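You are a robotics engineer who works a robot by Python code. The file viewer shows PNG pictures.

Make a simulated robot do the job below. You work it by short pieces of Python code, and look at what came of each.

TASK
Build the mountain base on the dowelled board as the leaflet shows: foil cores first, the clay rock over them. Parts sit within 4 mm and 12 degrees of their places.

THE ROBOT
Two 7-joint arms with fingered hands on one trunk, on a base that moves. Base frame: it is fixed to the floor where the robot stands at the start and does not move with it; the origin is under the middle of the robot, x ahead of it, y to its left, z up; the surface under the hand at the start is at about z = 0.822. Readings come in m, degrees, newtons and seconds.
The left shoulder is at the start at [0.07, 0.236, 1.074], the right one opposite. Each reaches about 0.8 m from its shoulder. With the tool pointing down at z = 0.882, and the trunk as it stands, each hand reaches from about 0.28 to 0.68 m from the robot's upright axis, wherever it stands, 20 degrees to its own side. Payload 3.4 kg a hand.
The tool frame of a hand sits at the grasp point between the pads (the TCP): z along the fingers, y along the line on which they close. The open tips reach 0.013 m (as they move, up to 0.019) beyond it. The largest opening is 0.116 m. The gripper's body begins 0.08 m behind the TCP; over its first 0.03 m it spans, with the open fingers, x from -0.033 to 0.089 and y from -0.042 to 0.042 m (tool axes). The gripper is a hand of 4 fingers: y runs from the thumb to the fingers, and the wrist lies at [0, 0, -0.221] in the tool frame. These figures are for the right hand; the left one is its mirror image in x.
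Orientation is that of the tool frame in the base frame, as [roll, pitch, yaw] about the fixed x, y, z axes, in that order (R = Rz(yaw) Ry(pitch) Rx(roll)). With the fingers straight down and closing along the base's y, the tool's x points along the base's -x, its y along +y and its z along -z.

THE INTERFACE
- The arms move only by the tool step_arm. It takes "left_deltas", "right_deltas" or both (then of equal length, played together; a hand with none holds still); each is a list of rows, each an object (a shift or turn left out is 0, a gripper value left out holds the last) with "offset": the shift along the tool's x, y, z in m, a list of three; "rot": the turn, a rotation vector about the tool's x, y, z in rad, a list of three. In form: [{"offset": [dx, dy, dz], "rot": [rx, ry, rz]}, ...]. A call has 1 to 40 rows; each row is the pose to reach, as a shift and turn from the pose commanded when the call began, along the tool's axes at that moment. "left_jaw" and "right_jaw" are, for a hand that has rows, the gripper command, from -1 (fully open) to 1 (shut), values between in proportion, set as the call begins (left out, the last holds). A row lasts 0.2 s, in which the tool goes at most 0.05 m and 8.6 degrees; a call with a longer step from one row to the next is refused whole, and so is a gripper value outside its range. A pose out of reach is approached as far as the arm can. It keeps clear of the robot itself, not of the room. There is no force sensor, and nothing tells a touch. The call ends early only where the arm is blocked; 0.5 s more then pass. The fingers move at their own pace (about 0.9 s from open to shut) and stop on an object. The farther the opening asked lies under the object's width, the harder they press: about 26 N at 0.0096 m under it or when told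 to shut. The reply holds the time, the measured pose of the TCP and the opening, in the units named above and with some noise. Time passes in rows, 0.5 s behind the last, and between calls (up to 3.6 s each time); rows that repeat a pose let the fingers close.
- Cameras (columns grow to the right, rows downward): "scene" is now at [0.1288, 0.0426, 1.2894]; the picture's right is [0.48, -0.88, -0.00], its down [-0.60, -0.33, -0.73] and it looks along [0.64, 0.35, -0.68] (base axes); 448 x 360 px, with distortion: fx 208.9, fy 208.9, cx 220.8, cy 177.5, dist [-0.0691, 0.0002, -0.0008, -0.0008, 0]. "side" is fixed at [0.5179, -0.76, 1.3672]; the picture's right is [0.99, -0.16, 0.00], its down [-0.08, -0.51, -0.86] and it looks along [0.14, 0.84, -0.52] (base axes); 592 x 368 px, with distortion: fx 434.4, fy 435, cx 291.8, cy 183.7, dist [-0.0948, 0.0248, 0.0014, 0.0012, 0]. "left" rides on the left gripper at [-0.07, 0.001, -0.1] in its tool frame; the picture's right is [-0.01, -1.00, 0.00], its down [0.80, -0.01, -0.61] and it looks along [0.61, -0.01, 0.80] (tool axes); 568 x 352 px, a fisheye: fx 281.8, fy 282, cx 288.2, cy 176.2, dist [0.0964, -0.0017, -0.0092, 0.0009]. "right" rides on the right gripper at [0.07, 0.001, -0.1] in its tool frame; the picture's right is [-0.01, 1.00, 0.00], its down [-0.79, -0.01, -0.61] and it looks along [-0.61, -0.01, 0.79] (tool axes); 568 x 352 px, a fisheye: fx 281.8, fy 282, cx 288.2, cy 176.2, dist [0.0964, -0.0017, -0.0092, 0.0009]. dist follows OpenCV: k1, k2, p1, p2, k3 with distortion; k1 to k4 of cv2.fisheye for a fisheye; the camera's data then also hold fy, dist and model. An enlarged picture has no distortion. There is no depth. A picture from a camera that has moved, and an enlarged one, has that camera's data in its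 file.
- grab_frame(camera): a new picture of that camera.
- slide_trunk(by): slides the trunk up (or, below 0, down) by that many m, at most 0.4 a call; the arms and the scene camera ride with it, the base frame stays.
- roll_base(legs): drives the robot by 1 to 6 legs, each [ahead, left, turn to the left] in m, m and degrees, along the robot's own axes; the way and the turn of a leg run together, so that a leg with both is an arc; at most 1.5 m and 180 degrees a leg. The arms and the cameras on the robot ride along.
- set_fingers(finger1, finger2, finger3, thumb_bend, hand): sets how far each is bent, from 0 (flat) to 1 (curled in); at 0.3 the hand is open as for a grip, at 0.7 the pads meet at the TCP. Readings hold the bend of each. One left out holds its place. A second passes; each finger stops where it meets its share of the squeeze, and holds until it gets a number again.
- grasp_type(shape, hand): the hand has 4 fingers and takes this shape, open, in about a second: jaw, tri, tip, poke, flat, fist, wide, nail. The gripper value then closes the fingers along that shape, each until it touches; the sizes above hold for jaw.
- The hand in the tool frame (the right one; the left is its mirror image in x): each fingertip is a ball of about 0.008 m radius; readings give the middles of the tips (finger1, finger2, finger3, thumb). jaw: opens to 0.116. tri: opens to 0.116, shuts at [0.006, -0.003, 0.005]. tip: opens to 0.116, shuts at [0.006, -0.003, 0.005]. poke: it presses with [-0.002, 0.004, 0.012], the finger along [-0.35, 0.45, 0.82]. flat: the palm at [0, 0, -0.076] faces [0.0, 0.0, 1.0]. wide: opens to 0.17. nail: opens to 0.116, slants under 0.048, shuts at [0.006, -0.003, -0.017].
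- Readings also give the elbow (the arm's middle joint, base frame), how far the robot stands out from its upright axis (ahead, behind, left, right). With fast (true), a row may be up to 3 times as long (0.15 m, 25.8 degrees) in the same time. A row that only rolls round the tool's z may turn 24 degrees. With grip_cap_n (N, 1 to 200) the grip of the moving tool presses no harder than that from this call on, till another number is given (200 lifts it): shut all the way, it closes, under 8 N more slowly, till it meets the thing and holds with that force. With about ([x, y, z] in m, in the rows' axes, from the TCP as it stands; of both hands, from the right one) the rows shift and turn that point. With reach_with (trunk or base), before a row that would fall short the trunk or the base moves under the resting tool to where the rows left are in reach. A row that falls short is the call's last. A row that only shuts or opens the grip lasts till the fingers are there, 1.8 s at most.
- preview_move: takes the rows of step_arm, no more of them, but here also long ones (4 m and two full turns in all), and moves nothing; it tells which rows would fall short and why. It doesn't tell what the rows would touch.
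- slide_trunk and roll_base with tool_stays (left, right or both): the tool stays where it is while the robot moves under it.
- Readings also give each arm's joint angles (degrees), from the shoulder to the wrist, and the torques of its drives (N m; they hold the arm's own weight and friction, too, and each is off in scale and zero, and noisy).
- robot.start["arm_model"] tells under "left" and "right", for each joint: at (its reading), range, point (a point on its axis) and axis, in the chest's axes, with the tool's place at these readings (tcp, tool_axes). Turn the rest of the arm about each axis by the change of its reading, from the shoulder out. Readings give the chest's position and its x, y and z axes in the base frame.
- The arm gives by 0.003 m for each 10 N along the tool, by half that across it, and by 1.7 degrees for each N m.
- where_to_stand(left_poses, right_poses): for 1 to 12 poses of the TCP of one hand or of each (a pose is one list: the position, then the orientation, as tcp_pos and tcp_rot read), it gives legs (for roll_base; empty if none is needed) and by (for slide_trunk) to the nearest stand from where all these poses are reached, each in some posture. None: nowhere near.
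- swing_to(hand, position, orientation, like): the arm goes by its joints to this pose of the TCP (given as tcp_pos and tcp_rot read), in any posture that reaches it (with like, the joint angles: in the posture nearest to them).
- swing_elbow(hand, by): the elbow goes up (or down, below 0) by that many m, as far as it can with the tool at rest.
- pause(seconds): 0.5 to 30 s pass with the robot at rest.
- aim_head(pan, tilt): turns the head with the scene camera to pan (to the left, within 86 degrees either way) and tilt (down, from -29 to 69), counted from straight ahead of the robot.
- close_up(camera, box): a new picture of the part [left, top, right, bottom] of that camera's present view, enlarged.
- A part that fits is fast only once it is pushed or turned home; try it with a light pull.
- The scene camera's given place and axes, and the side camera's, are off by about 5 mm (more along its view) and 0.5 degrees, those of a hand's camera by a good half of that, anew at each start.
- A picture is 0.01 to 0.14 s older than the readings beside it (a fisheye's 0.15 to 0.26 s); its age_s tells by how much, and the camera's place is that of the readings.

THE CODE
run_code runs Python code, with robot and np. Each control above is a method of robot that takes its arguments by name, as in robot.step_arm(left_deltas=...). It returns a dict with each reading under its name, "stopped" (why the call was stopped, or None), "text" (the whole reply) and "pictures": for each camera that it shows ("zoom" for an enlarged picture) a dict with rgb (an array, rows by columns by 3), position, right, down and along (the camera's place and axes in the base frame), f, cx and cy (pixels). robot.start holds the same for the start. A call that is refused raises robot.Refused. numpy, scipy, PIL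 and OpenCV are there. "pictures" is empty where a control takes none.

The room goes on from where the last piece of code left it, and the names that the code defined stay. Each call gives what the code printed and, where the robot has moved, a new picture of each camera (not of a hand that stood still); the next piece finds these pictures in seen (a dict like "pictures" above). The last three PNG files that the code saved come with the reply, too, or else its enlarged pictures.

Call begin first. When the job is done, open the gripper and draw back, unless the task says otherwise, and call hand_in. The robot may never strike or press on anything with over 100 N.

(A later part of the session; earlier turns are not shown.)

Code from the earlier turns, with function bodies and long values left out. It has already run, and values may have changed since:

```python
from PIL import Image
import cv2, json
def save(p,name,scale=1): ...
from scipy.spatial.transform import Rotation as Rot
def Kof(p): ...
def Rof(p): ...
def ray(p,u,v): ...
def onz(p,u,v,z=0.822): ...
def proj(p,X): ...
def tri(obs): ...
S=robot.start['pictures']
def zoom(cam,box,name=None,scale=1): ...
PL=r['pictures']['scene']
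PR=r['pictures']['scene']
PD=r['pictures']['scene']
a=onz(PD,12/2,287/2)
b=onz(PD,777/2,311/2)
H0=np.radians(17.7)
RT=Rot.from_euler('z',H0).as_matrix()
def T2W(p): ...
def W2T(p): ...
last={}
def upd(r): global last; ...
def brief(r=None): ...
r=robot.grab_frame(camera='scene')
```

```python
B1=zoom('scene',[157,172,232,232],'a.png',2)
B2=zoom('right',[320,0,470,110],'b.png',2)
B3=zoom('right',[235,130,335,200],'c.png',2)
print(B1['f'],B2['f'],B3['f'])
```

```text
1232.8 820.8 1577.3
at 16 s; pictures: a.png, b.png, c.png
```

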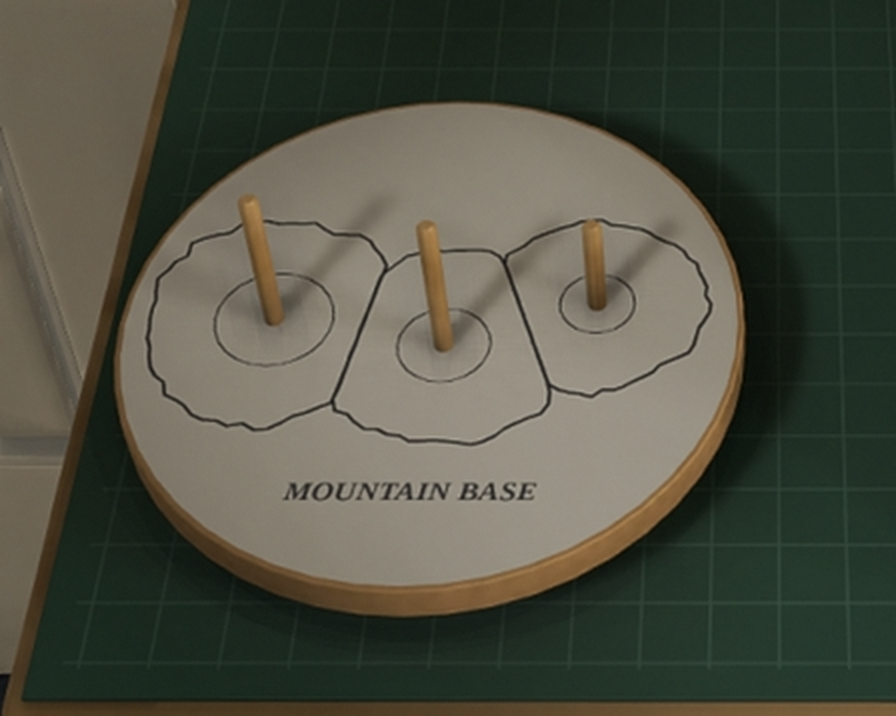

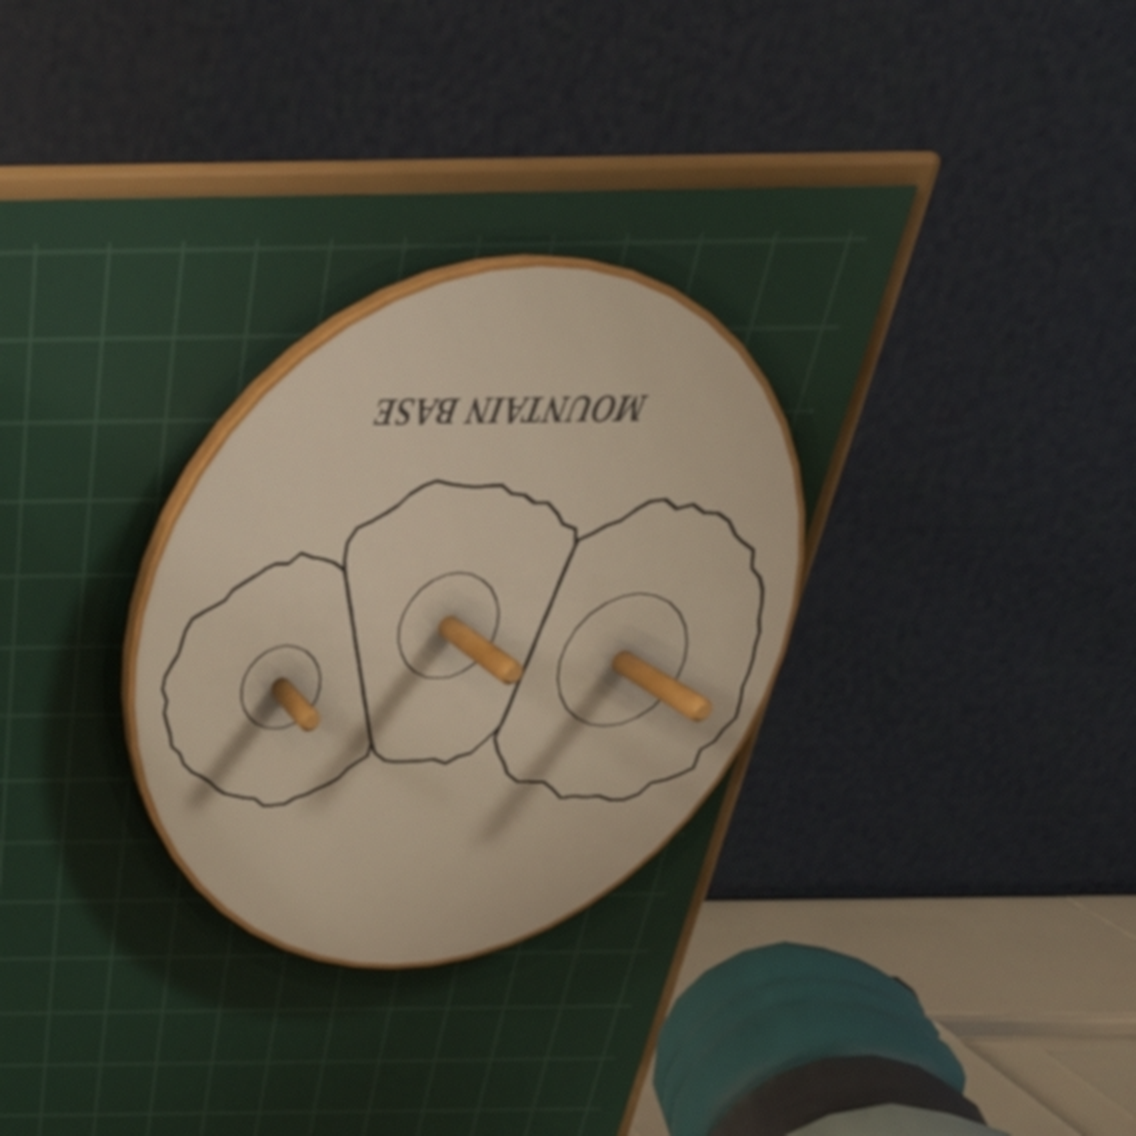

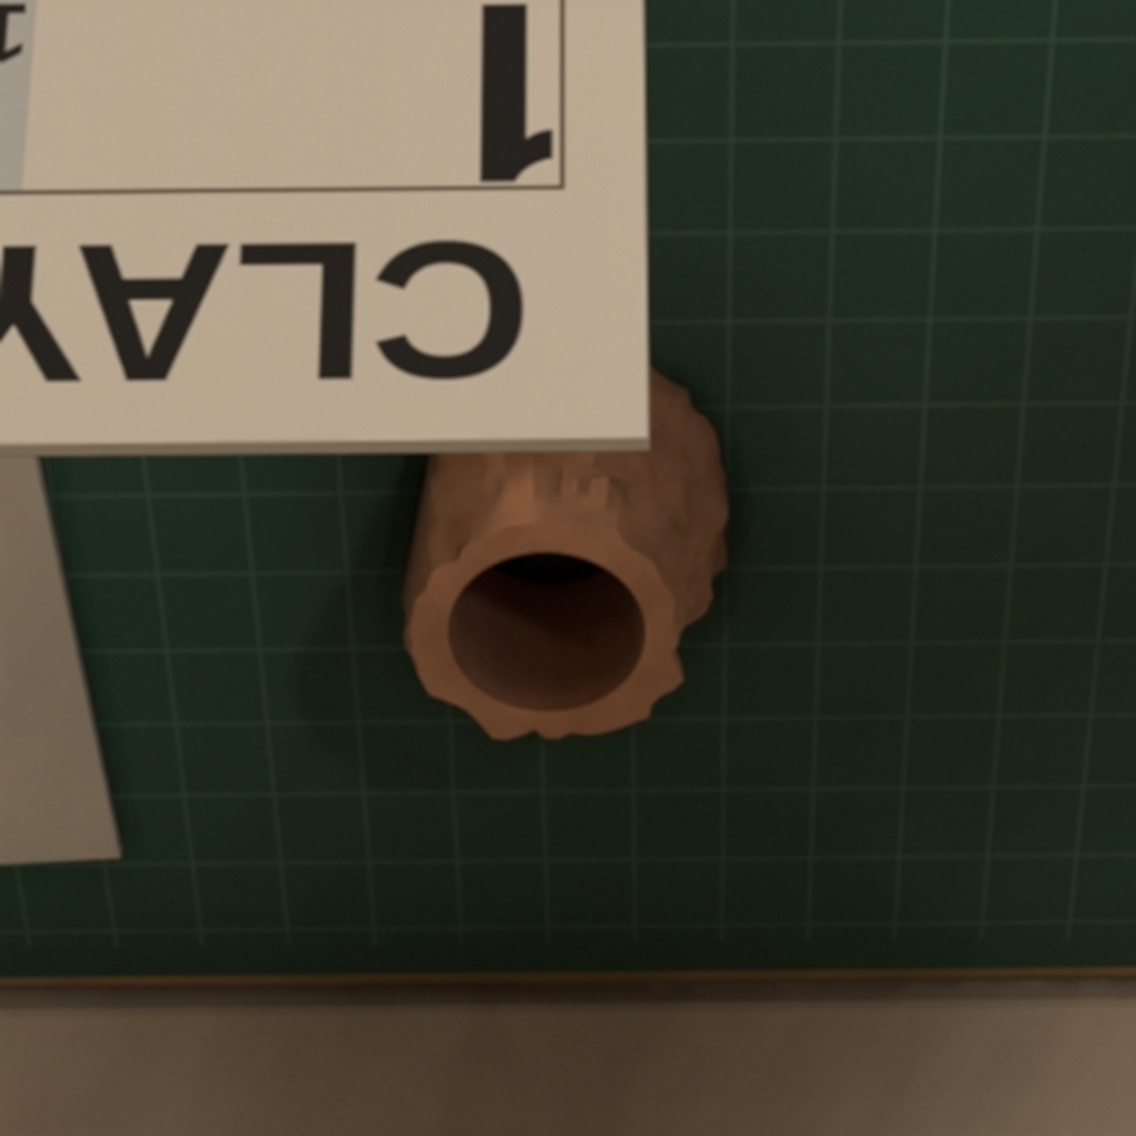

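```python
def px(p,u,v,s=2): return (p,(u+.5)/s-.5,(v+.5)/s-.5)
def triT(obs):
    X,e=tri(obs); return W2T(X),np.round(np.array(e)*1000,1)
for n,a,b in [('Lbase',(275,319),(623,661)),('Mbase',(444,345),(449,626)),('Sbase',(597,303),(281,687)),('Ltip',(248,199),(703,711)),('Mtip',(426,224),(514,675)),('Stip',(591,223),(310,721))]:
    print(n,triT([px(B1,*a),px(B2,*b)]))
print('rockL top',triT([px(B3,546,631),(seen['scene'],244,152.5)]))
for n,(u,v) in dict(leafcorner=(120,857),backedge=(560,975)).items(): print(n,W2T(onz(*px(B3,u,v))))
print('leaf top',W2T(onz(*px(B3,649,445),z=1.072)))
print('corner',W2T(onz(*px(B2,935,160))))
```

```text
Lbase (array([0.6147, 0.7651, 0.8493]), array([2.6, 2.6]))
Mbase (array([0.605 , 0.7127, 0.8484]), array([2.4, 2.4]))
Sbase (array([0.6213, 0.6671, 0.8481]), array([2.2, 2.2]))
Ltip (array([0.6147, 0.7651, 0.9041]), array([2.4, 2.4]))
Mtip (array([0.6053, 0.7129, 0.9037]), array([2.4, 2.4]))
Stip (array([0.6213, 0.667 , 0.8853]), array([2., 2.]))
rockL top (array([0.8546, 0.5147, 0.8701]), array([1.6, 1.6]))
leafcorner [0.9519 0.4176 0.822 ]
backedge [0.9887 0.5156 0.822 ]
leaf top [0.6831 0.5348 1.072 ]
corner [0.4997 0.8269 0.822 ]
at 16 s; pictures: none, as the robot has not moved
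```

```python
for i in range(4):
    r=robot.grab_frame(camera='right'); p=r['pictures']['right']; print(p['position'],p['along'],p['right'],list(r.keys()) if i==0 else '')
for i in range(4):
    r=upd(robot.pause(seconds=0.5)); print(r['right_tcp_pos'],r['right_tcp_rot'],r['left_tcp_pos'],r['left_tcp_rot'],r['robot x, y, heading'])
for shape in ['tri','tip','nail','jaw']:
    r=upd(robot.grasp_type(shape=shape,hand='right')); print(shape,r['right_width'],r['right_fingertips'],r['right_bend'])
    for g in [-0.5,0,0.3,0.6,1]:
        r=upd(robot.step_arm(right_deltas=[{'offset':[0,0,0]}],right_jaw=g)); print('  ',g,r['right_width'],r['right_fingertips'],r['right_bend'])
        if g==0.6 and shape!='jaw': save(r['pictures']['right'],{'tri':'a','tip':'b','nail':'c'}[shape]+'.png',1.5)
r=upd(robot.step_arm(right_deltas=[{'offset':[0,0,0]}],right_jaw=-1))
```

```text
[0.3104 0.6581 1.3638] [ 0.579   0.1761 -0.7961] [-0.2927  0.9562 -0.0014] ['stopped', 'text', 'taken', 'pictures']
[0.3104 0.6581 1.3638] [ 0.579   0.1761 -0.7961] [-0.2927  0.9562 -0.0014] 
[0.3104 0.6581 1.3638] [ 0.579   0.1761 -0.7961] [-0.2927  0.9562 -0.0014] 
[0.3104 0.6581 1.3638] [ 0.579   0.1761 -0.7961] [-0.2927  0.9562 -0.0014] 
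[0.3775, 0.6767, 1.2639] [-179.9, -0.1, -162.5] [0.0949, 0.9358, 1.2312] [-179.9, -0.1, -162.4] [-0.1874, 0.5806, 17.3]
[0.3775, 0.6767, 1.2639] [-179.9, -0.1, -162.5] [0.095, 0.9357, 1.2312] [-179.9, -0.1, -162.4] [-0.1874, 0.5806, 17.3]
[0.3776, 0.6767, 1.2639] [-179.9, -0.1, -162.5] [0.095, 0.9357, 1.2312] [-179.9, -0.1, -162.4] [-0.1874, 0.5806, 17.3]
[0.3776, 0.6767, 1.2639] [-179.9, -0.1, -162.5] [0.0949, 0.9357, 1.2312] [-179.9, -0.1, -162.4] [-0.1874, 0.5806, 17.3]
tri 0.1157 [[0.0191, 0.0662, 0.0048], [-0.019, 0.0662, 0.004], [-0.0189, -0.0659, 0.0051], [0.0187, -0.0656, 0.0055]] [0.3, 0.3, 0.3, 0.3]
   -0.5 0.0856 [[0.0193, 0.051, 0.005], [-0.0189, 0.0514, 0.0055], [-0.0186, -0.051, 0.0046], [0.019, -0.0507, 0.0042]] [0.4, 0.4, 0.4, 0.41]
   0 0.057 [[0.0189, 0.0368, 0.005], [-0.0198, 0.0366, 0.0049], [-0.0194, -0.0366, 0.005], [0.0195, -0.0377, 0.004]] [0.5, 0.5, 0.5, 0.5]
   0.3 0.0403 [[0.0188, 0.0277, 0.0034], [-0.0185, 0.0285, 0.004], [-0.0194, -0.028, 0.0035], [0.0183, -0.0283, 0.0055]] [0.57, 0.57, 0.57, 0.56]
   0.6 0.0229 [[0.0194, 0.0187, 0.0047], [-0.019, 0.0185, 0.005], [-0.0191, -0.019, 0.005], [0.0188, -0.0191, 0.0043]] [0.63, 0.63, 0.63, 0.62]
Traceback (most recent call last):
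  File "code11", line 10, in <module>
    if g==0.6 and shape!='jaw': save(r['pictures']['right'],{'tri':'a','tip':'b','nail':'c'}[shape]+'.png',1.5)
                                     ~~~~~~~~~~~~~^^^^^^^^^
KeyError: 'right'
at 25 s; pictures: scene, right, side
```

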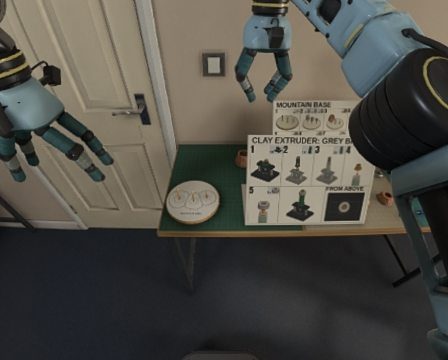

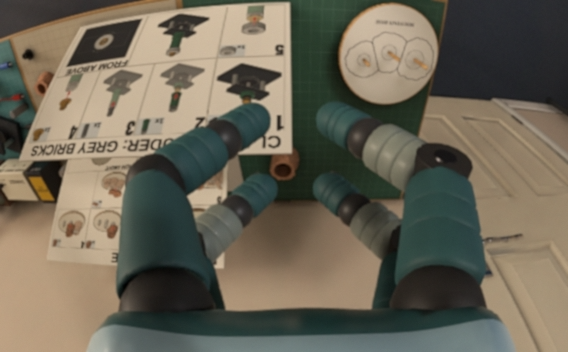

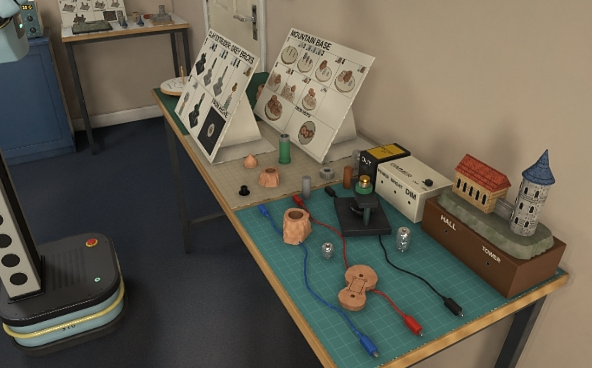

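```python
def frame(cam): return robot.grab_frame(camera=cam)['pictures'][cam]
ims=[]
for shape in ['tri','tip','nail']:
    r=upd(robot.grasp_type(shape=shape,hand='right')); print(shape,r['right_width'],r['right_fingertips'],r['right_bend'])
    for g in [0.3,0.6,0.8,1]:
        r=upd(robot.step_arm(right_deltas=[{'offset':[0,0,0]}],right_jaw=g)); print('  ',g,r['right_width'],r['right_fingertips'],r['right_bend'])
        if g in(0.6,1): ims.append(frame('right')['rgb'])
save(np.vstack([np.hstack(ims[i:i+2]) for i in (0,2,4)]),'a.png')
r=upd(robot.grasp_type(shape='jaw',hand='right'))
```

```text
tri 0.1161 [[0.0193, 0.066, 0.0055], [-0.0191, 0.0671, 0.0044], [-0.0194, -0.0658, 0.0047], [0.019, -0.0663, 0.0053]] [0.3, 0.3, 0.3, 0.3]
   0.3 0.0407 [[0.0194, 0.0281, 0.0044], [-0.0191, 0.028, 0.0035], [-0.0189, -0.0277, 0.004], [0.0186, -0.0279, 0.0051]] [0.57, 0.57, 0.57, 0.56]
   0.6 0.0224 [[0.0185, 0.0186, 0.0052], [-0.019, 0.0193, 0.0049], [-0.0191, -0.0186, 0.0056], [0.0194, -0.0196, 0.006]] [0.63, 0.63, 0.62, 0.62]
   0.8 0.011 [[0.0193, 0.0143, 0.0057], [-0.0189, 0.0142, 0.0054], [-0.0193, -0.013, 0.0051], [0.0188, -0.0131, 0.0045]] [0.66, 0.66, 0.67, 0.66]
   1 0.0 [[0.0186, 0.0046, 0.0039], [-0.0192, 0.0054, 0.0041], [-0.0198, -0.0046, 0.0043], [0.0187, -0.0032, 0.0027]] [0.71, 0.72, 0.72, 0.72]
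tip 0.1159 [[0.0191, 0.0604, 0.0076], [-0.0193, 0.0599, 0.0065], [-0.0181, -0.0627, 0.0072], [0.0197, -0.0643, 0.0057]] [0.33, 0.34, 0.33, 0.29]
   0.3 0.0399 [[0.0193, 0.0281, 0.0048], [-0.0192, 0.0275, 0.0047], [-0.0188, -0.0274, 0.0045], [0.0197, -0.0278, 0.006]] [0.56, 0.56, 0.56, 0.56]
   0.6 0.0234 [[0.0197, 0.019, 0.0046], [-0.0189, 0.0194, 0.0031], [-0.0186, -0.0206, 0.005], [0.0193, -0.0191, 0.0051]] [0.63, 0.62, 0.62, 0.62]
   0.8 0.0124 [[0.0183, 0.0126, 0.0042], [-0.0191, 0.0142, 0.004], [-0.0189, -0.0135, 0.0044], [0.0191, -0.0141, 0.0051]] [0.66, 0.66, 0.66, 0.66]
   1 0.0003 [[0.0192, 0.0058, 0.0043], [-0.0188, 0.0038, 0.0041], [-0.0188, -0.0047, 0.0042], [0.0186, -0.0029, 0.0044]] [0.71, 0.72, 0.72, 0.7]
nail 0.1145 [[0.0181, 0.0595, 0.0061], [-0.0193, 0.0588, 0.0063], [-0.0193, -0.0624, 0.0064], [0.0196, -0.0621, 0.0052]] [0.34, 0.35, 0.33, 0.3]
   0.3 0.0413 [[0.0192, 0.026, -0.0159], [-0.0185, 0.0255, -0.0166], [-0.0182, -0.0254, -0.0157], [0.0189, -0.0271, -0.0154]] [0.6, 0.6, 0.6, 0.48]
   0.6 0.0224 [[0.019, 0.0197, -0.018], [-0.0186, 0.0192, -0.0175], [-0.0191, -0.02, -0.0172], [0.0194, -0.0197, -0.0179]] [0.67, 0.67, 0.67, 0.48]
   0.8 0.0117 [[0.0189, 0.0144, -0.0176], [-0.0183, 0.0144, -0.017], [-0.0196, -0.0135, -0.0166], [0.0186, -0.014, -0.0181]] [0.72, 0.71, 0.72, 0.48]
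   1 0.0002 [[0.0187, 0.0051, -0.0183], [-0.0189, 0.0056, -0.0195], [-0.0196, -0.0041, -0.0182], [0.0194, -0.005, -0.0185]] [0.77, 0.77, 0.77, 0.56]
at 46 s; pictures: scene, right, side, a.png
```

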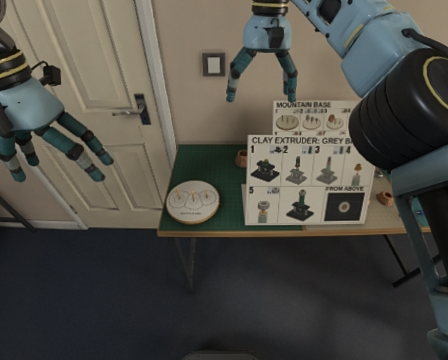

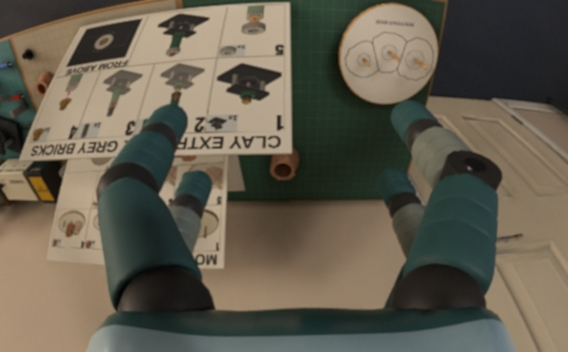

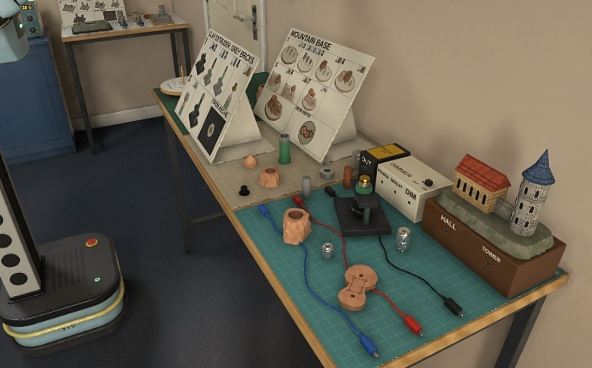

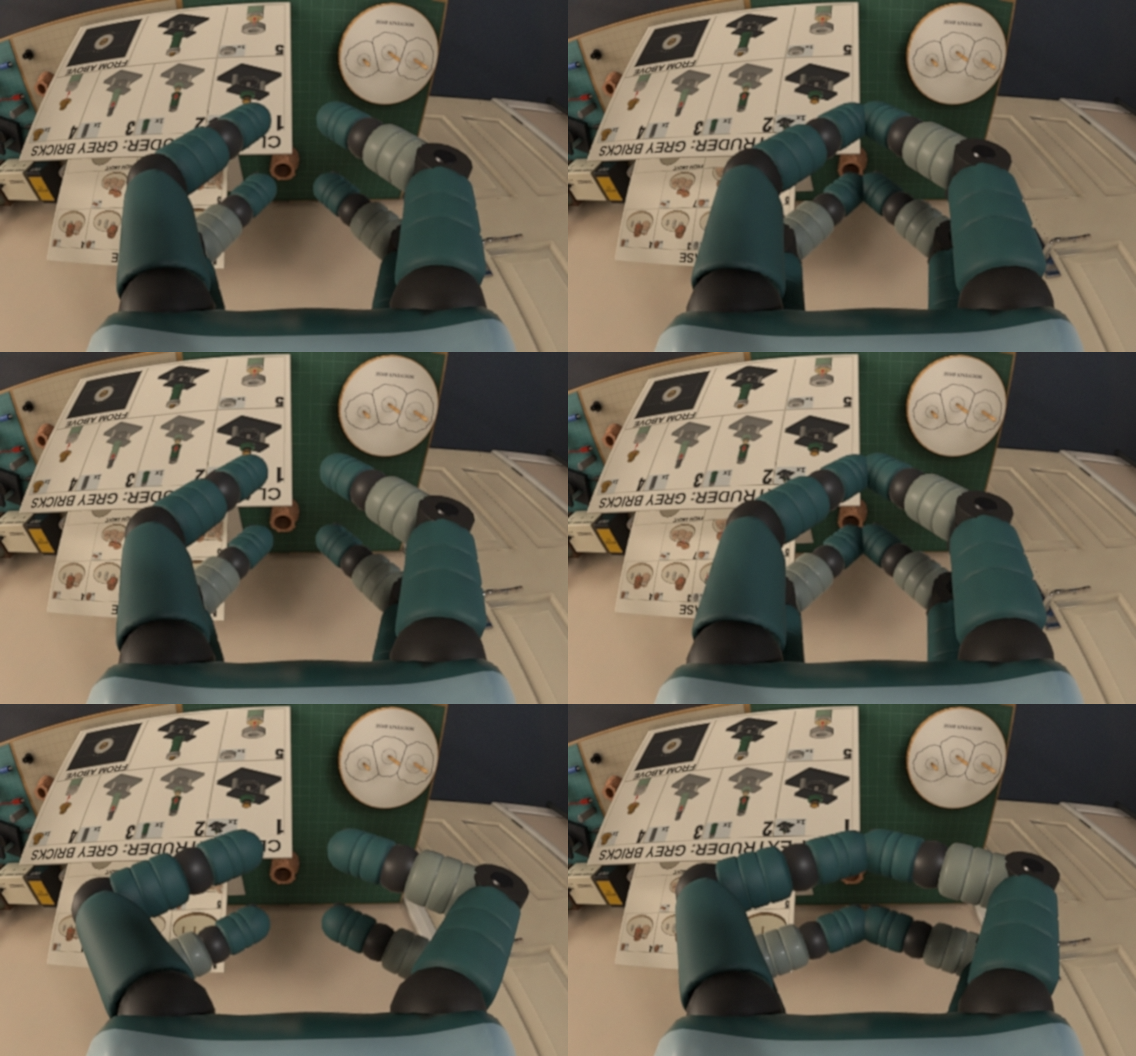

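```python
def pose(h,r=None):
    r=r or last
    return W2T(r[h+'_tcp_pos']), RT.T@Rot.from_euler('xyz',r[h+'_tcp_rot'],degrees=True).as_matrix()
def baseT(r=None):
    b=(r or last)['robot x, y, heading']; q=W2T([b[0],b[1],0]); return np.array([q[0],q[1],b[2]-17.7])
def Rdown(h,az=0,tilt=0):
    # az: heading (deg, table frame) toward which the hand camera looks; tilt: fingers lean toward that heading
    c=np.array([np.cos(np.radians(az)),np.sin(np.radians(az)),0]); t=np.radians(tilt)
    z=np.array([0,0,-1.])*np.cos(t)+c*np.sin(t); f=c*np.cos(t)+np.array([0,0,1.])*np.sin(t)
    x=-f if h=='right' else f
    return np.c_[x,np.cross(z,x),z]
def mkrows(h,way,step=0.03,rstep=7.0,hold=0):
    p0,R0=pose(h); rows=[]; pa,Ra=p0,R0
    for pb,Rb in way:
        pb=pa if pb is None else np.array(pb,float); Rb=Ra if Rb is None else Rb
        rv=Rot.from_matrix(Ra.T@Rb).as_rotvec()
        n=max(1,int(np.ceil(np.linalg.norm(pb-pa)/step-1e-6)),int(np.ceil(np.degrees(np.linalg.norm(rv))/rstep)))
        for i in range(1,n+1):
            rows.append((pa+(pb-pa)*i/n, Ra@Rot.from_rotvec(rv*i/n).as_matrix()))
        pa,Ra=pb,Rb
    return rows+[rows[-1]]*hold
def rel(p0,R0,rows): return [{'offset':[float(x) for x in R0.T@(p-p0)],'rot':[float(x) for x in Rot.from_matrix(R0.T@R).as_rotvec()]} for p,R in rows]
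def preview(h,way,**k):
    rows=mkrows(h,way,**k); p0,R0=pose(h)
    if len(rows)>40: rows=[rows[i] for i in np.linspace(0,len(rows)-1,40).round().astype(int)]
    return robot.preview_move(**{h+'_deltas':rel(p0,R0,rows)})['text']
def path(h,way,step=0.03,rstep=7.0,hold=0,**kw):
    rows=mkrows(h,way,step,rstep,hold); p0,R0=pose(h)
    while rows:
        ch,rows=rows[:24],rows[24:]
        r=upd(robot.step_arm(**{h+'_deltas':rel(p0,R0,ch)},**kw))
        p,R=pose(h); e=np.linalg.norm(p-ch[-1][0]); ea=np.degrees(Rot.from_matrix(R.T@ch[-1][1]).magnitude())
        if r['stopped'] or e>0.006 or ea>3:
            print('!! short/stop',r['stopped'],'err',p-ch[-1][0],ea); print(r['text'][:300]); return False
        p0,R0=ch[-1]
    return True
def move(h,p=None,R=None,**k): return path(h,[(p,R)],**k)
def nudge(h,d,**k): return move(h,pose(h)[0]+np.array(d,float),None,**k)
def jaw(h,g,n=1,**kw):
    return upd(robot.step_arm(**{h+'_deltas':[{'offset':[0,0,0]}]*n,h+'_jaw':float(g)},**kw))
def gw(w): return float(np.clip(1-2*w/0.116,-1,1))
def goto(u,v,hd=0):
    b=baseT(); a=np.radians(b[2]); d=np.array([u-b[0],v-b[1]])
    leg=[float(d[0]*np.cos(a)+d[1]*np.sin(a)),float(-d[0]*np.sin(a)+d[1]*np.cos(a)),0.]
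    legs=[leg]
    if abs(hd-b[2])>1.5: legs.append([0,0,float(hd-b[2])])
    r=upd(robot.roll_base(legs=legs))
    if r['stopped']: print('!! base stopped',r['stopped'])
    upd(robot.pause(seconds=1)); return r
wl=[([0.38,0.88,1.15],Rdown('left',180)),(None,Rdown('left',-90)),(None,Rdown('left',0))]
wl2=[([0.38,0.88,1.15],Rdown('left',180)),(None,Rdown('left',90)),(None,Rdown('left',0))]
print(preview('left',wl)); print(preview('left',wl2))
print(preview('right',[([0.40,0.45,1.17],Rdown('right',0))]))
```

```text
left hand would fall short: row 10, 11, 12, 13, 14, 15, 16, 17, 18, 19, 20, 21, 22, 23, 24, 25, 26, 27, 28, 29 (row 10: joint 3, 7 at its end (1 is at the shoulder); short by 0.001 m and 8.0 degrees; another posture of the arm reaches the last pose; with reach_with the robot looks for a place from which the rows are in reach)
left fingertips at the last pose, as now bent (base frame): [[0.095, 0.885, 1.145], [0.132, 0.896, 1.145], [0.091, 1.022, 1.145], [0.055, 1.01, 1.145]]
every row is in reach
left fingertips at the last pose, as now bent (base frame): [[0.095, 0.885, 1.145], [0.132, 0.896, 1.145], [0.091, 1.022, 1.145], [0.055, 1.01, 1.145]]
every row is in reach
right fingertips at the last pose, as now bent (base frame): [[0.204, 0.603, 1.165], [0.241, 0.614, 1.165], [0.279, 0.496, 1.164], [0.243, 0.483, 1.165]]
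at 46 s; pictures: scene, side
```

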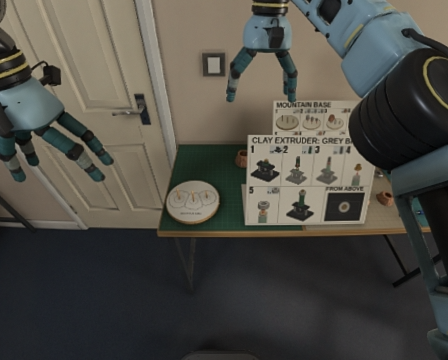

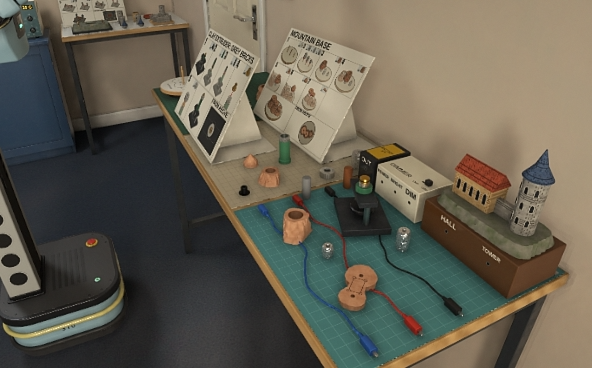

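```python
path('left',wl2,rstep=8); move('right',[0.40,0.45,1.17],Rdown('right',0)); jaw('right',-1)
goto(0.10,0.70); brief()
```

```text
t 59.5 stopped None base [-0.1143, 0.7048, 17.7] baseT [0.1054 0.7062] chest z 1.2236
  left T [0.4812 0.9707 1.1503] rpyT [180.    0.2  -0.2] w 0.116 q [108.4, 68.9, -81.5, 119.6, 109.2, -108.6, -35.6]
  right T [0.4984 0.5404 1.1698] rpyT [-179.9    0.   179.8] w 0.116 q [122.8, 48.5, -95.9, 111.8, -62.9, 99.2, 154.4]
at 60 s; pictures: scene, right, left, side
```

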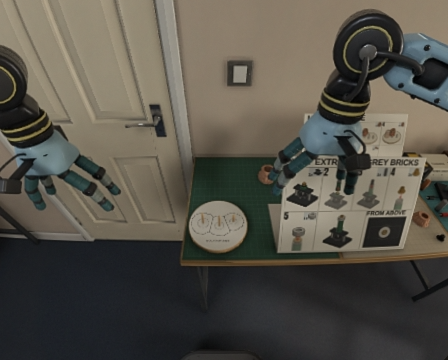

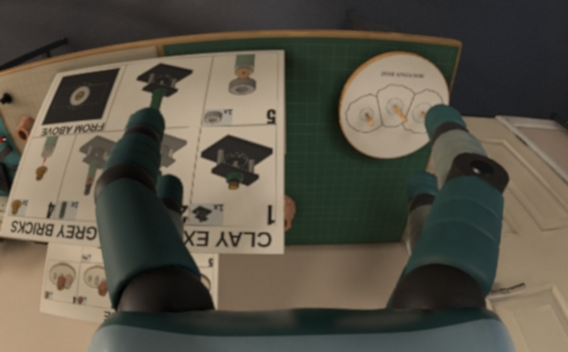

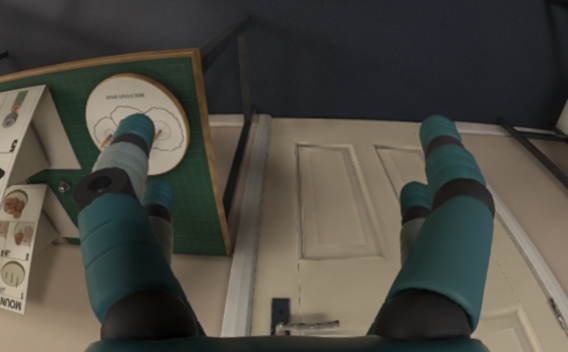

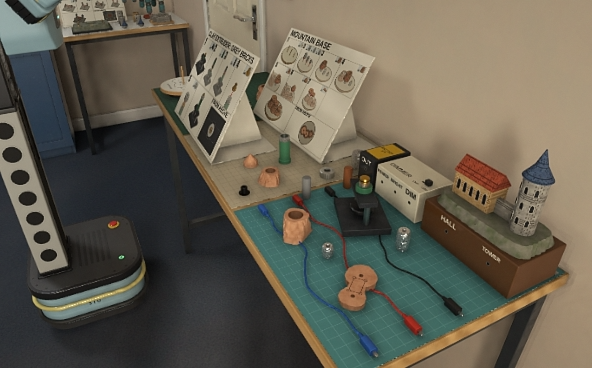

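```python
CAL={c:np.zeros(6) for c in('left','right','scene','side')}
def toT(p,cam):
    q=dict(p); q['cam']=cam; q['o0']=W2T(p['position'])
    R=RT.T@Rof(p); U,_,Vt=np.linalg.svd(R); q['R0']=U@Vt
    if cam in('left','right'): q['tcp']=pose(cam)
    q['base']=baseT()
    return fix(q)
def fix(q,c=None):
    c=CAL[q['cam']] if c is None else c
    R=q['R0']@Rot.from_rotvec(c[:3]).as_matrix()
    q['position']=q['o0']+q['R0']@c[3:6]; q['right'],q['down'],q['along']=R.T; return q
def fr(cam): return toT(frame(cam),cam)
SZ=dict(left=(568,352),right=(568,352),scene=(448,360),side=(592,368))
def zm(cam,box,name=None,scale=2): return toT(zoom(cam,box,name,scale),cam)
def look(cam,X,rad,name=None,scale=2,asp=None):
    p=fr(cam); u,v=proj(p,X)[0]; d=np.linalg.norm(np.array(X)-p['position']); h=max(p['f']*rad/d,SZ[cam][0]/12)
    W,H=SZ[cam]; hv=h if asp is None else h*asp
    return zm(cam,[max(0,u-h),max(0,v-hv),min(W,u+h),min(H,v+hv)],name,scale)
BC=np.array([0.612,0.715,0.849])
def fwd(az): return np.array([np.cos(np.radians(az)),np.sin(np.radians(az)),0])
calL=[]
move('left',[0.56,0.80,1.08])
for az,z,back,tilt in [(0,1.0,0.03,0),(60,1.0,0.02,0),(110,1.02,0.03,0),(30,0.97,0.0,0),(-60,0.98,0.03,0),(-110,1.0,0.02,0),(-90,0.96,0.10,20),(-20,0.96,0.10,15)]:
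    p=BC-fwd(az)*back; p[2]=z
    ok=move('left',p,Rdown('left',az,tilt)); upd(robot.pause(seconds=1))
    calL.append(look('left',BC,0.11)); print(az,ok,calL[-1]['rgb'].shape,calL[-1]['f'],last['left_joint angles'])
    if not ok: break
def sheet(ps,name,n=4,w=400):
    ims=[np.array(Image.fromarray(p['rgb'] if isinstance(p,dict) else p).resize((w,w))) for p in ps]
    while len(ims)%n: ims.append(np.zeros_like(ims[0]))
    save(np.vstack([np.hstack(ims[i:i+n]) for i in range(0,len(ims),n)]),name)
sheet(calL,'a.png')
f=fr('left'); print(f['along'],calL[-1]['along'])
```

```text
0 True (568, 568, 3) 601.4 [91.7, 15.9, -92.6, 84.9, 91.8, -88.1, -21.0]
60 True (568, 568, 3) 590.0 [92.9, 10.5, -93.9, 76.1, 93.4, -87.0, 35.7]
110 True (568, 568, 3) 647.3 [95.5, 5.5, -94.2, 66.6, 96.3, -88.8, 80.8]
30 True (568, 568, 3) 502.7 [89.4, 12.2, -95.3, 75.5, 90.5, -84.6, 3.8]
-60 True (568, 568, 3) 555.4 [90.0, 19.5, -94.1, 84.8, 90.3, -85.7, -84.8]
-110 True (568, 568, 3) 592.7 [90.5, 15.3, -91.8, 76.1, 90.9, -88.3, -138.8]
-90 True (568, 568, 3) 610.1 [78.6, 42.1, -85.2, 92.0, 94.6, -72.3, -132.6]
-20 True (568, 568, 3) 623.5 [80.9, 34.0, -91.4, 120.1, 66.0, -82.3, -22.4]
[ 0.7475 -0.2673 -0.6081] [ 0.7475 -0.2673 -0.6081]
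at 90 s; pictures: scene, left, side, a.png
```

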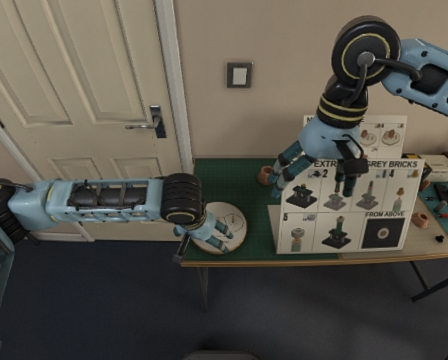

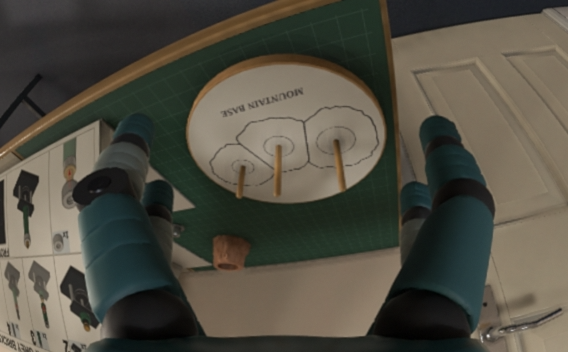

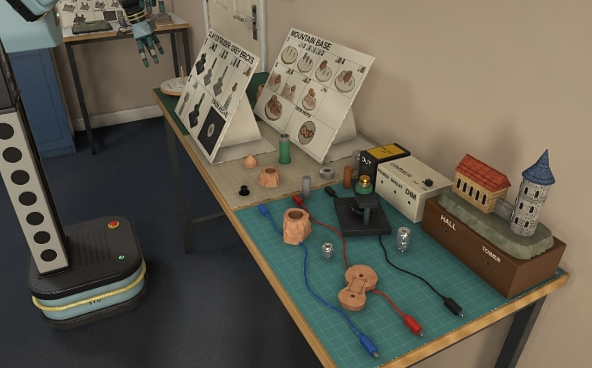

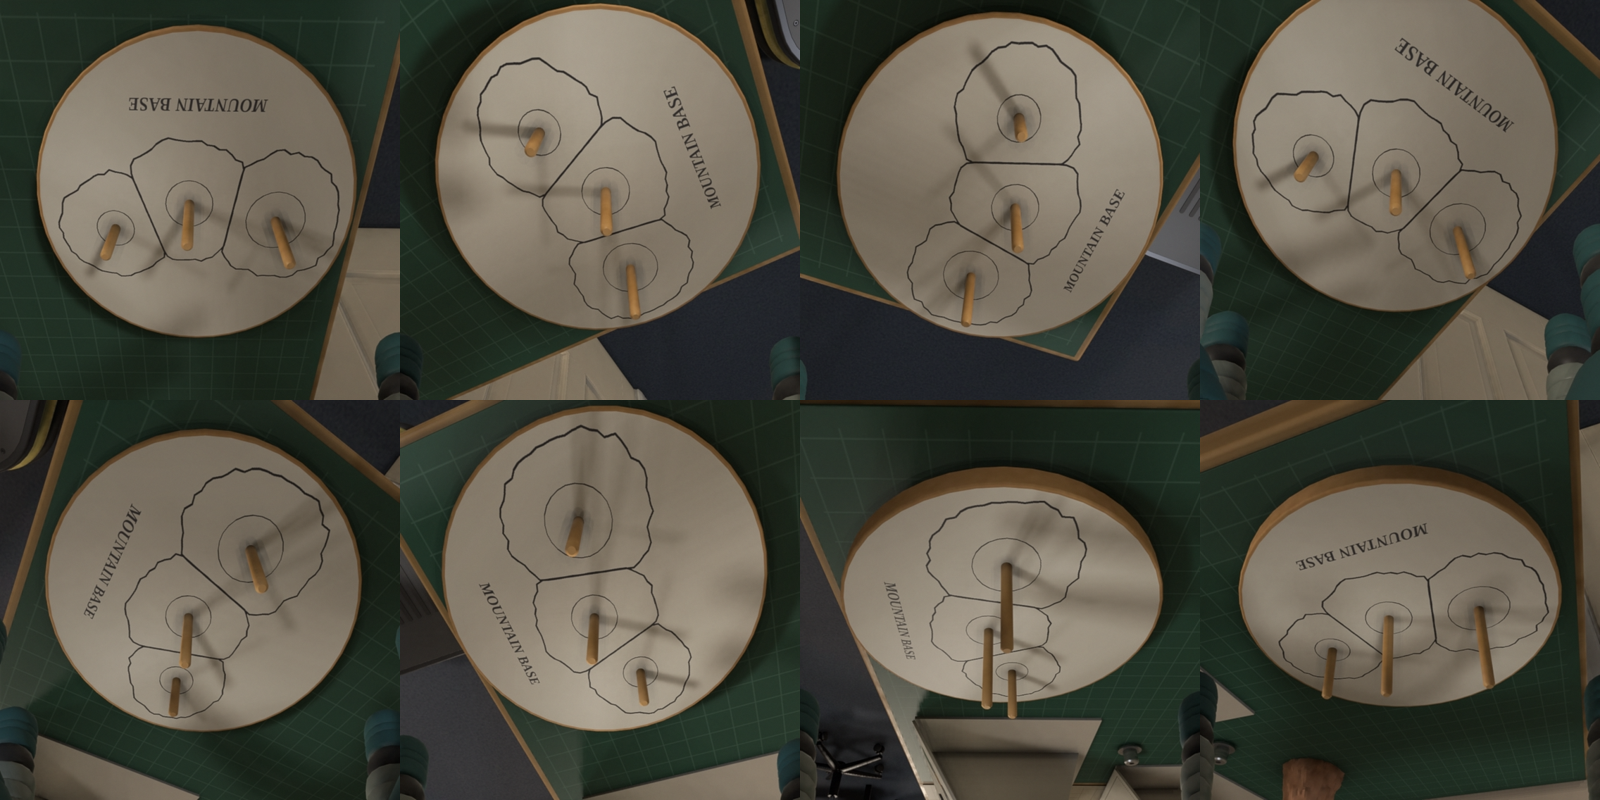

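```python
path('left',[([0.50,0.80,1.05],Rdown('left',0)),([0.48,0.98,1.10],None)])
calR=[]
move('right',[0.52,0.68,1.12])
for az,z,back,tilt in [(0,1.0,0.03,0),(60,1.0,0.02,0),(120,1.02,0.02,0),(180,1.0,0.02,0),(220,1.0,0.03,0),(90,0.98,0.0,0),(30,0.97,0.10,18)]:
    p=BC-fwd(az)*back; p[2]=z
    ok=move('right',p,Rdown('right',az,tilt)); upd(robot.pause(seconds=1))
    calR.append(look('right',BC,0.11)); print(az,ok,calR[-1]['rgb'].shape,calR[-1]['f'],last['right_joint angles'])
    if not ok: break
path('right',[([0.48,0.64,1.12],Rdown('right',30)),([0.42,0.42,1.15],None)])
calS=[]
for pan,tilt in [(0,45),(25,55),(-25,35),(0,65)]:
    upd(robot.aim_head(pan=pan,tilt=tilt)); upd(robot.pause(seconds=0.5)); calS.append(look('scene',BC,0.12))
upd(robot.aim_head(pan=0,tilt=45))
sheet(calR+calS,'a.png')
```

```text
0 True (568, 568, 3) 604.3 [101.0, 10.4, -105.7, 81.7, -77.1, 78.3, 158.6]
60 True (568, 568, 3) 592.7 [97.8, 12.2, -102.6, 77.8, -80.1, 80.9, 93.7]
120 True (568, 568, 3) 637.6 [97.6, 10.7, -99.8, 72.8, -80.9, 84.0, 31.0]
180 True (568, 568, 3) 595.5 [93.6, 5.3, -98.1, 64.3, -83.3, 84.9, -31.5]
220 True (568, 568, 3) 607.1 [92.6, 1.5, -96.8, 60.1, -84.6, 85.1, -71.9]
90 True (568, 568, 3) 529.1 [93.9, 8.3, -101.8, 72.4, -82.9, 80.1, 62.8]
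30 True (568, 568, 3) 635.7 [99.1, 33.7, -108.5, 120.7, -106.7, 65.1, 151.5]
at 131 s; pictures: scene, right, left, side, a.png
```

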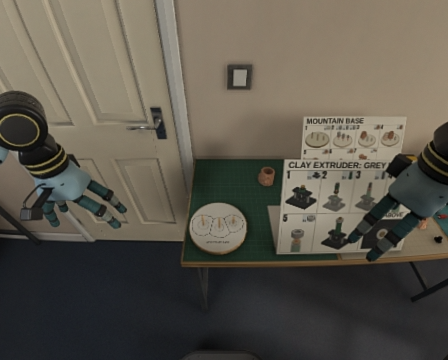

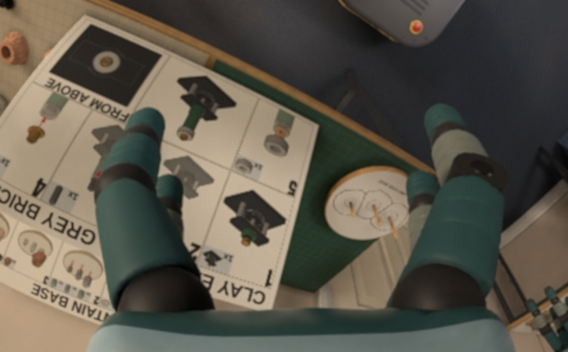

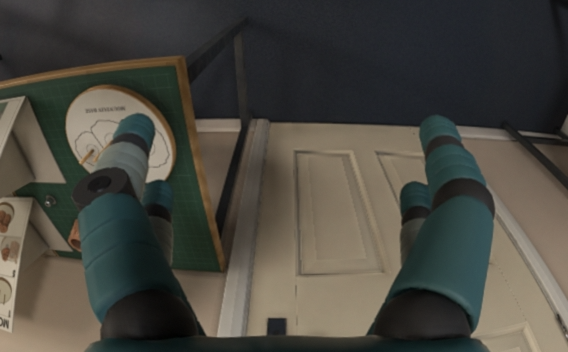

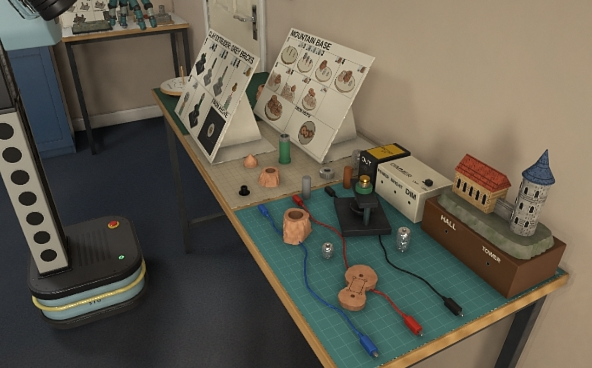

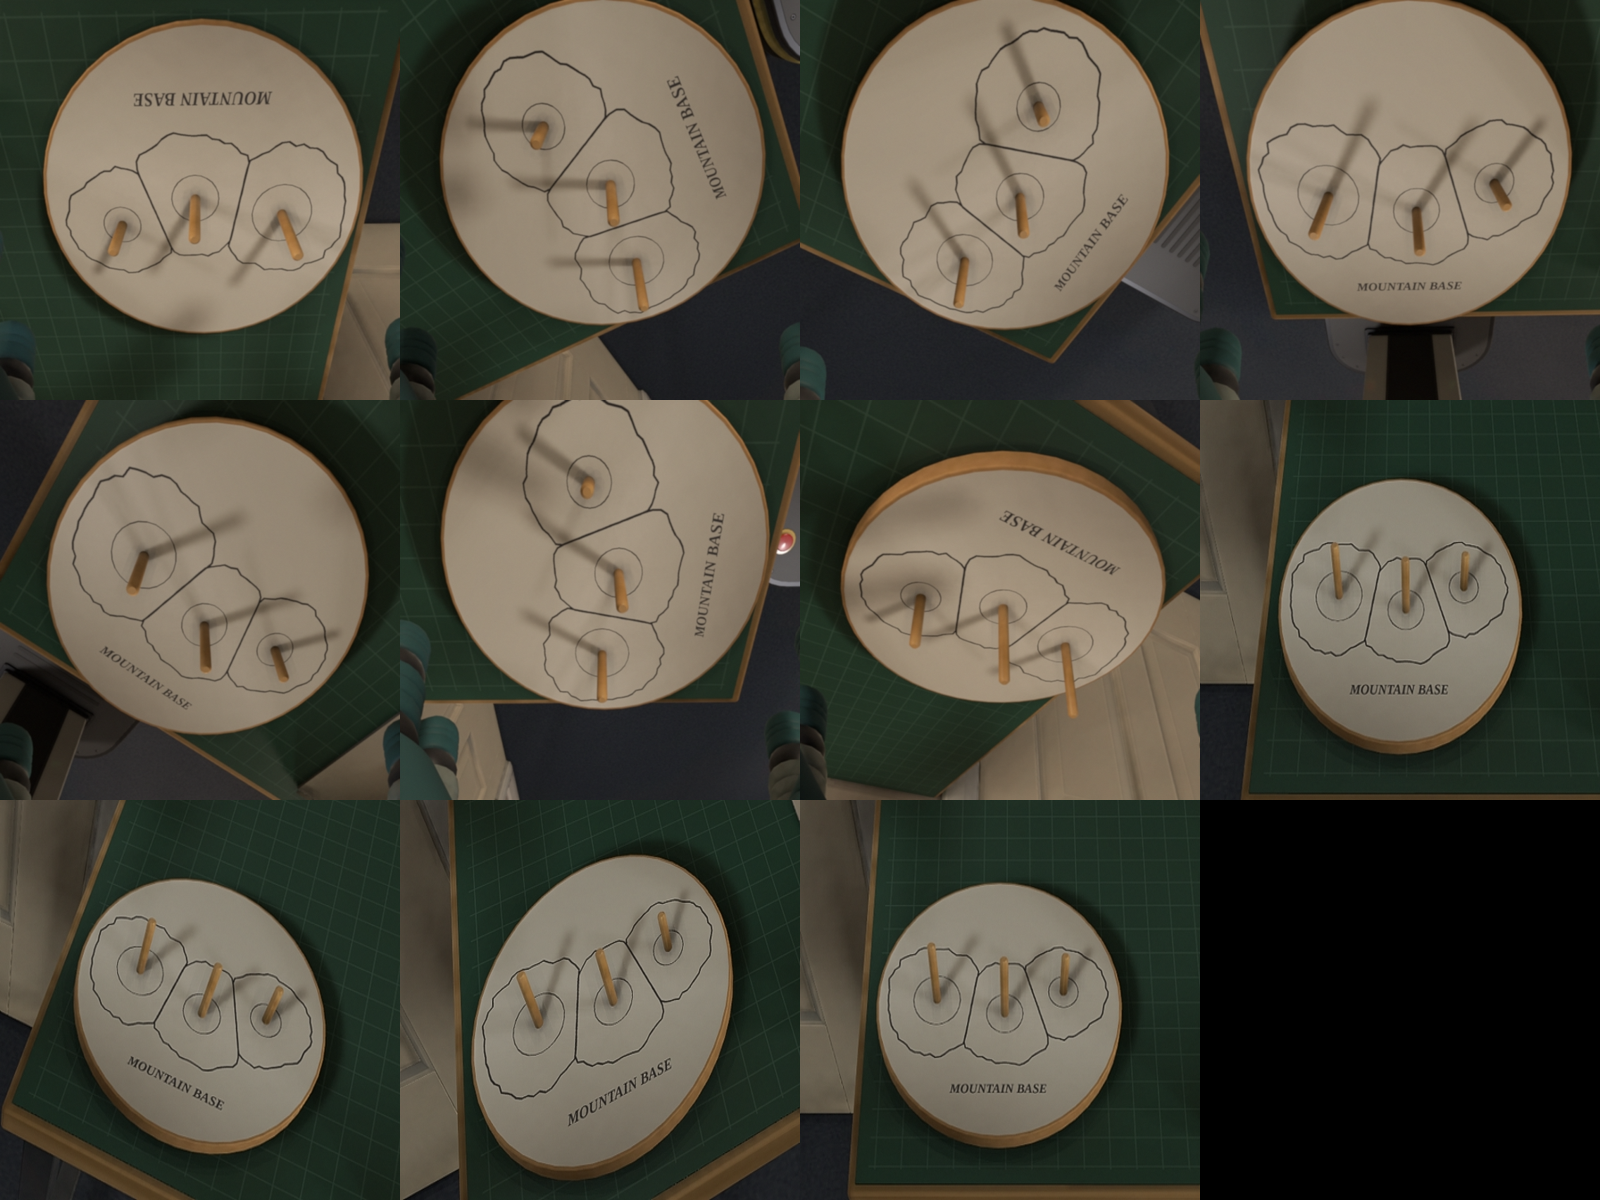

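```python
from scipy.optimize import least_squares
from scipy import ndimage as ndi
def grid(c,rad,res):
    n=int(round(2*rad/res)); a=(np.arange(n)-(n-1)/2)*res
    return c[0]-a[:,None]+0*a[None,:], c[1]-a[None,:]+0*a[:,None]   # picture up = +u, left = +v
def rect(p,c,rad=0.1,res=0.00025):
    U,V=grid(c,rad,res); X=np.stack([U,V,np.full_like(U,c[2])],-1).reshape(-1,3)
    uv=proj(p,X).reshape(U.shape+(2,)).astype(np.float32)
    return cv2.remap(p['rgb'],uv[...,0],uv[...,1],cv2.INTER_CUBIC)
def r2T(c,rad,res,x,y):
    n=int(round(2*rad/res)); return np.stack([c[0]-(np.array(y)-(n-1)/2)*res,c[1]-(np.array(x)-(n-1)/2)*res,0*np.array(x,float)+c[2]],-1)
def T2r(c,rad,res,X):
    n=int(round(2*rad/res)); X=np.atleast_2d(X); return np.c_[(c[1]-X[:,1])/res+(n-1)/2,(c[0]-X[:,0])/res+(n-1)/2]
def lines(im):
    f=im.astype(np.float32); g=cv2.GaussianBlur(f.mean(2),(0,0),0.8)
    cl=cv2.morphologyEx(g,cv2.MORPH_CLOSE,cv2.getStructuringElement(cv2.MORPH_ELLIPSE,(15,15)))
    L=np.clip((cl-g)/(cl+5)-0.06,0,1)
    fb=cv2.GaussianBlur(f,(0,0),1.5); s=fb.sum(2)+1
    bad=((fb[...,0]-fb[...,2])/s>0.17)|(fb[...,1]>fb[...,0]*1.1)|(cl<60)
    bad=cv2.dilate(bad.astype(np.uint8),np.ones((11,11),np.uint8))>0
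    L[bad]=0; return L,~bad
allv=calL+calR+calS
BC0=np.array([0.606,0.716,0.849])
RE=[rect(p,BC0) for p in allv]; LI=[lines(r_) for r_ in RE]
ref=LI[8][0]
def align(ref,L,mode=cv2.MOTION_HOMOGRAPHY):
    W=np.eye(2,3,dtype=np.float32)
    a=cv2.GaussianBlur(ref,(0,0),3); b=cv2.GaussianBlur(L,(0,0),3); m=70
    cc=cv2.matchTemplate(cv2.copyMakeBorder(b,m,m,m,m,cv2.BORDER_CONSTANT),a,cv2.TM_CCORR); y,x=np.unravel_index(cc.argmax(),cc.shape); W[0,2]=x-m; W[1,2]=y-m
    cr=(cv2.TERM_CRITERIA_EPS|cv2.TERM_CRITERIA_COUNT,100,1e-6)
    c,W=cv2.findTransformECC(cv2.GaussianBlur(ref,(0,0),5),cv2.GaussianBlur(L,(0,0),5),W,cv2.MOTION_EUCLIDEAN,cr,None,1)
    if mode==cv2.MOTION_HOMOGRAPHY: W=np.vstack([W,[0,0,1]]).astype(np.float32)
    for s in(3,1.5): c,W=cv2.findTransformECC(cv2.GaussianBlur(ref,(0,0),s),cv2.GaussianBlur(L,(0,0),s),W,mode,cr,None,1)
    return c,W
KP=np.array([[x,y] for x in(120,400,680) for y in(280,430,600)],np.float32)
OBS=[]
for p,(L,m) in zip(allv,LI):
    c,W=align(ref,L); q=cv2.perspectiveTransform(KP[None],W)[0]
    OBS.append(proj(p,r2T(BC0,0.1,0.00025,q[:,0],q[:,1]))); print(p['cam'],round(c,3),((q-KP).mean(0)*0.25).round(2))
P0=r2T(BC0,0.1,0.00025,KP[:,0],KP[:,1])
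cams=['left','right','scene']
def resid(x,prior=True):
    cal={c:x[6*i:6*i+6] for i,c in enumerate(cams)}; P=np.c_[x[19:].reshape(-1,2),np.full(len(KP),x[18])]
    out=[]
    for p,o in zip(allv,OBS):
        q=fix(dict(p),cal[p['cam']]); d=np.linalg.norm(P-q['position'],axis=1)[:,None]
        out.append(((proj(q,P)-o)*d/q['f']/0.0003).ravel())
    if prior: out.append(x[:18]/np.array([0.005]*3+[0.003]*3+[0.005]*3+[0.003]*3+[0.009]*3+[0.005]*3))
    return np.concatenate(out)
x0=np.r_[np.zeros(18),0.849,P0[:,:2].ravel()]
sol=least_squares(resid,x0,x_scale=0.001); x=sol.x
print('before',resid(x0,False).std()*0.3,'after',resid(x,False).std()*0.3,'z',x[18])
for i,c in enumerate(cams): print(c,np.degrees(x[6*i:6*i+3]),x[6*i+3:6*i+6]*1000)
print((resid(x,False).reshape(len(allv),-1,2).mean(1)*0.3).round(2))
sheet([RE[8],RE[0],RE[15],np.dstack([(ref*400).clip(0,255).astype(np.uint8)]*3)],'a.png',2,700)
```

```text
left 0.997 [ 3.53 -3.75]
left 0.966 [-2.47 -0.46]
left 0.961 [-2.39  4.92]
left 0.991 [ 0.32 -3.18]
left 0.975 [ 7.   -1.29]
left 0.985 [8.96 4.61]
left 0.932 [13.94  2.99]
left 0.974 [ 6.25 -8.62]
right 1.0 [0. 0.]
right 0.982 [-0.88  3.89]
right 0.977 [1.39 6.61]
right 0.985 [7.03 5.62]
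right 0.985 [7.9  3.37]
right 0.962 [-0.16  5.93]
right 0.96 [-2.26  0.28]
scene 0.976 [1.91 3.51]
scene 0.976 [2.6 2.8]
scene 0.979 [1.57 3.49]
scene 0.975 [0.57 4.11]
before 3.5696386307487553 after 0.5377403424958973 z 0.852429077965716
left [-0.3497 -0.1929  0.1095] [ 0.6109 -6.2423 -0.6055]
right [0.3394 0.0477 0.546 ] [-4.2398  0.1725 -0.7324]
scene [ 0.3398 -0.258   0.2898] [ 4.7935  0.9988 -1.2192]
[[ 0.79  0.02]
 [ 0.17 -0.14]
 [-0.09  0.15]
 [ 0.82 -0.33]
 [-1.33  1.3 ]
 [-0.12 -0.13]
 [ 0.34  0.11]
 [-0.62 -0.99]
 [ 0.28  0.75]
 [ 0.09  0.33]
 [ 0.35 -0.56]
 [-0.86 -0.07]
 [ 0.21 -0.62]
 [-0.21 -0.6 ]
 [ 0.13  0.82]
 [ 0.09  0.06]
 [-0.27  0.05]
 [ 0.1   0.02]
 [ 0.08 -0.14]]
at 131 s; pictures: a.png
```

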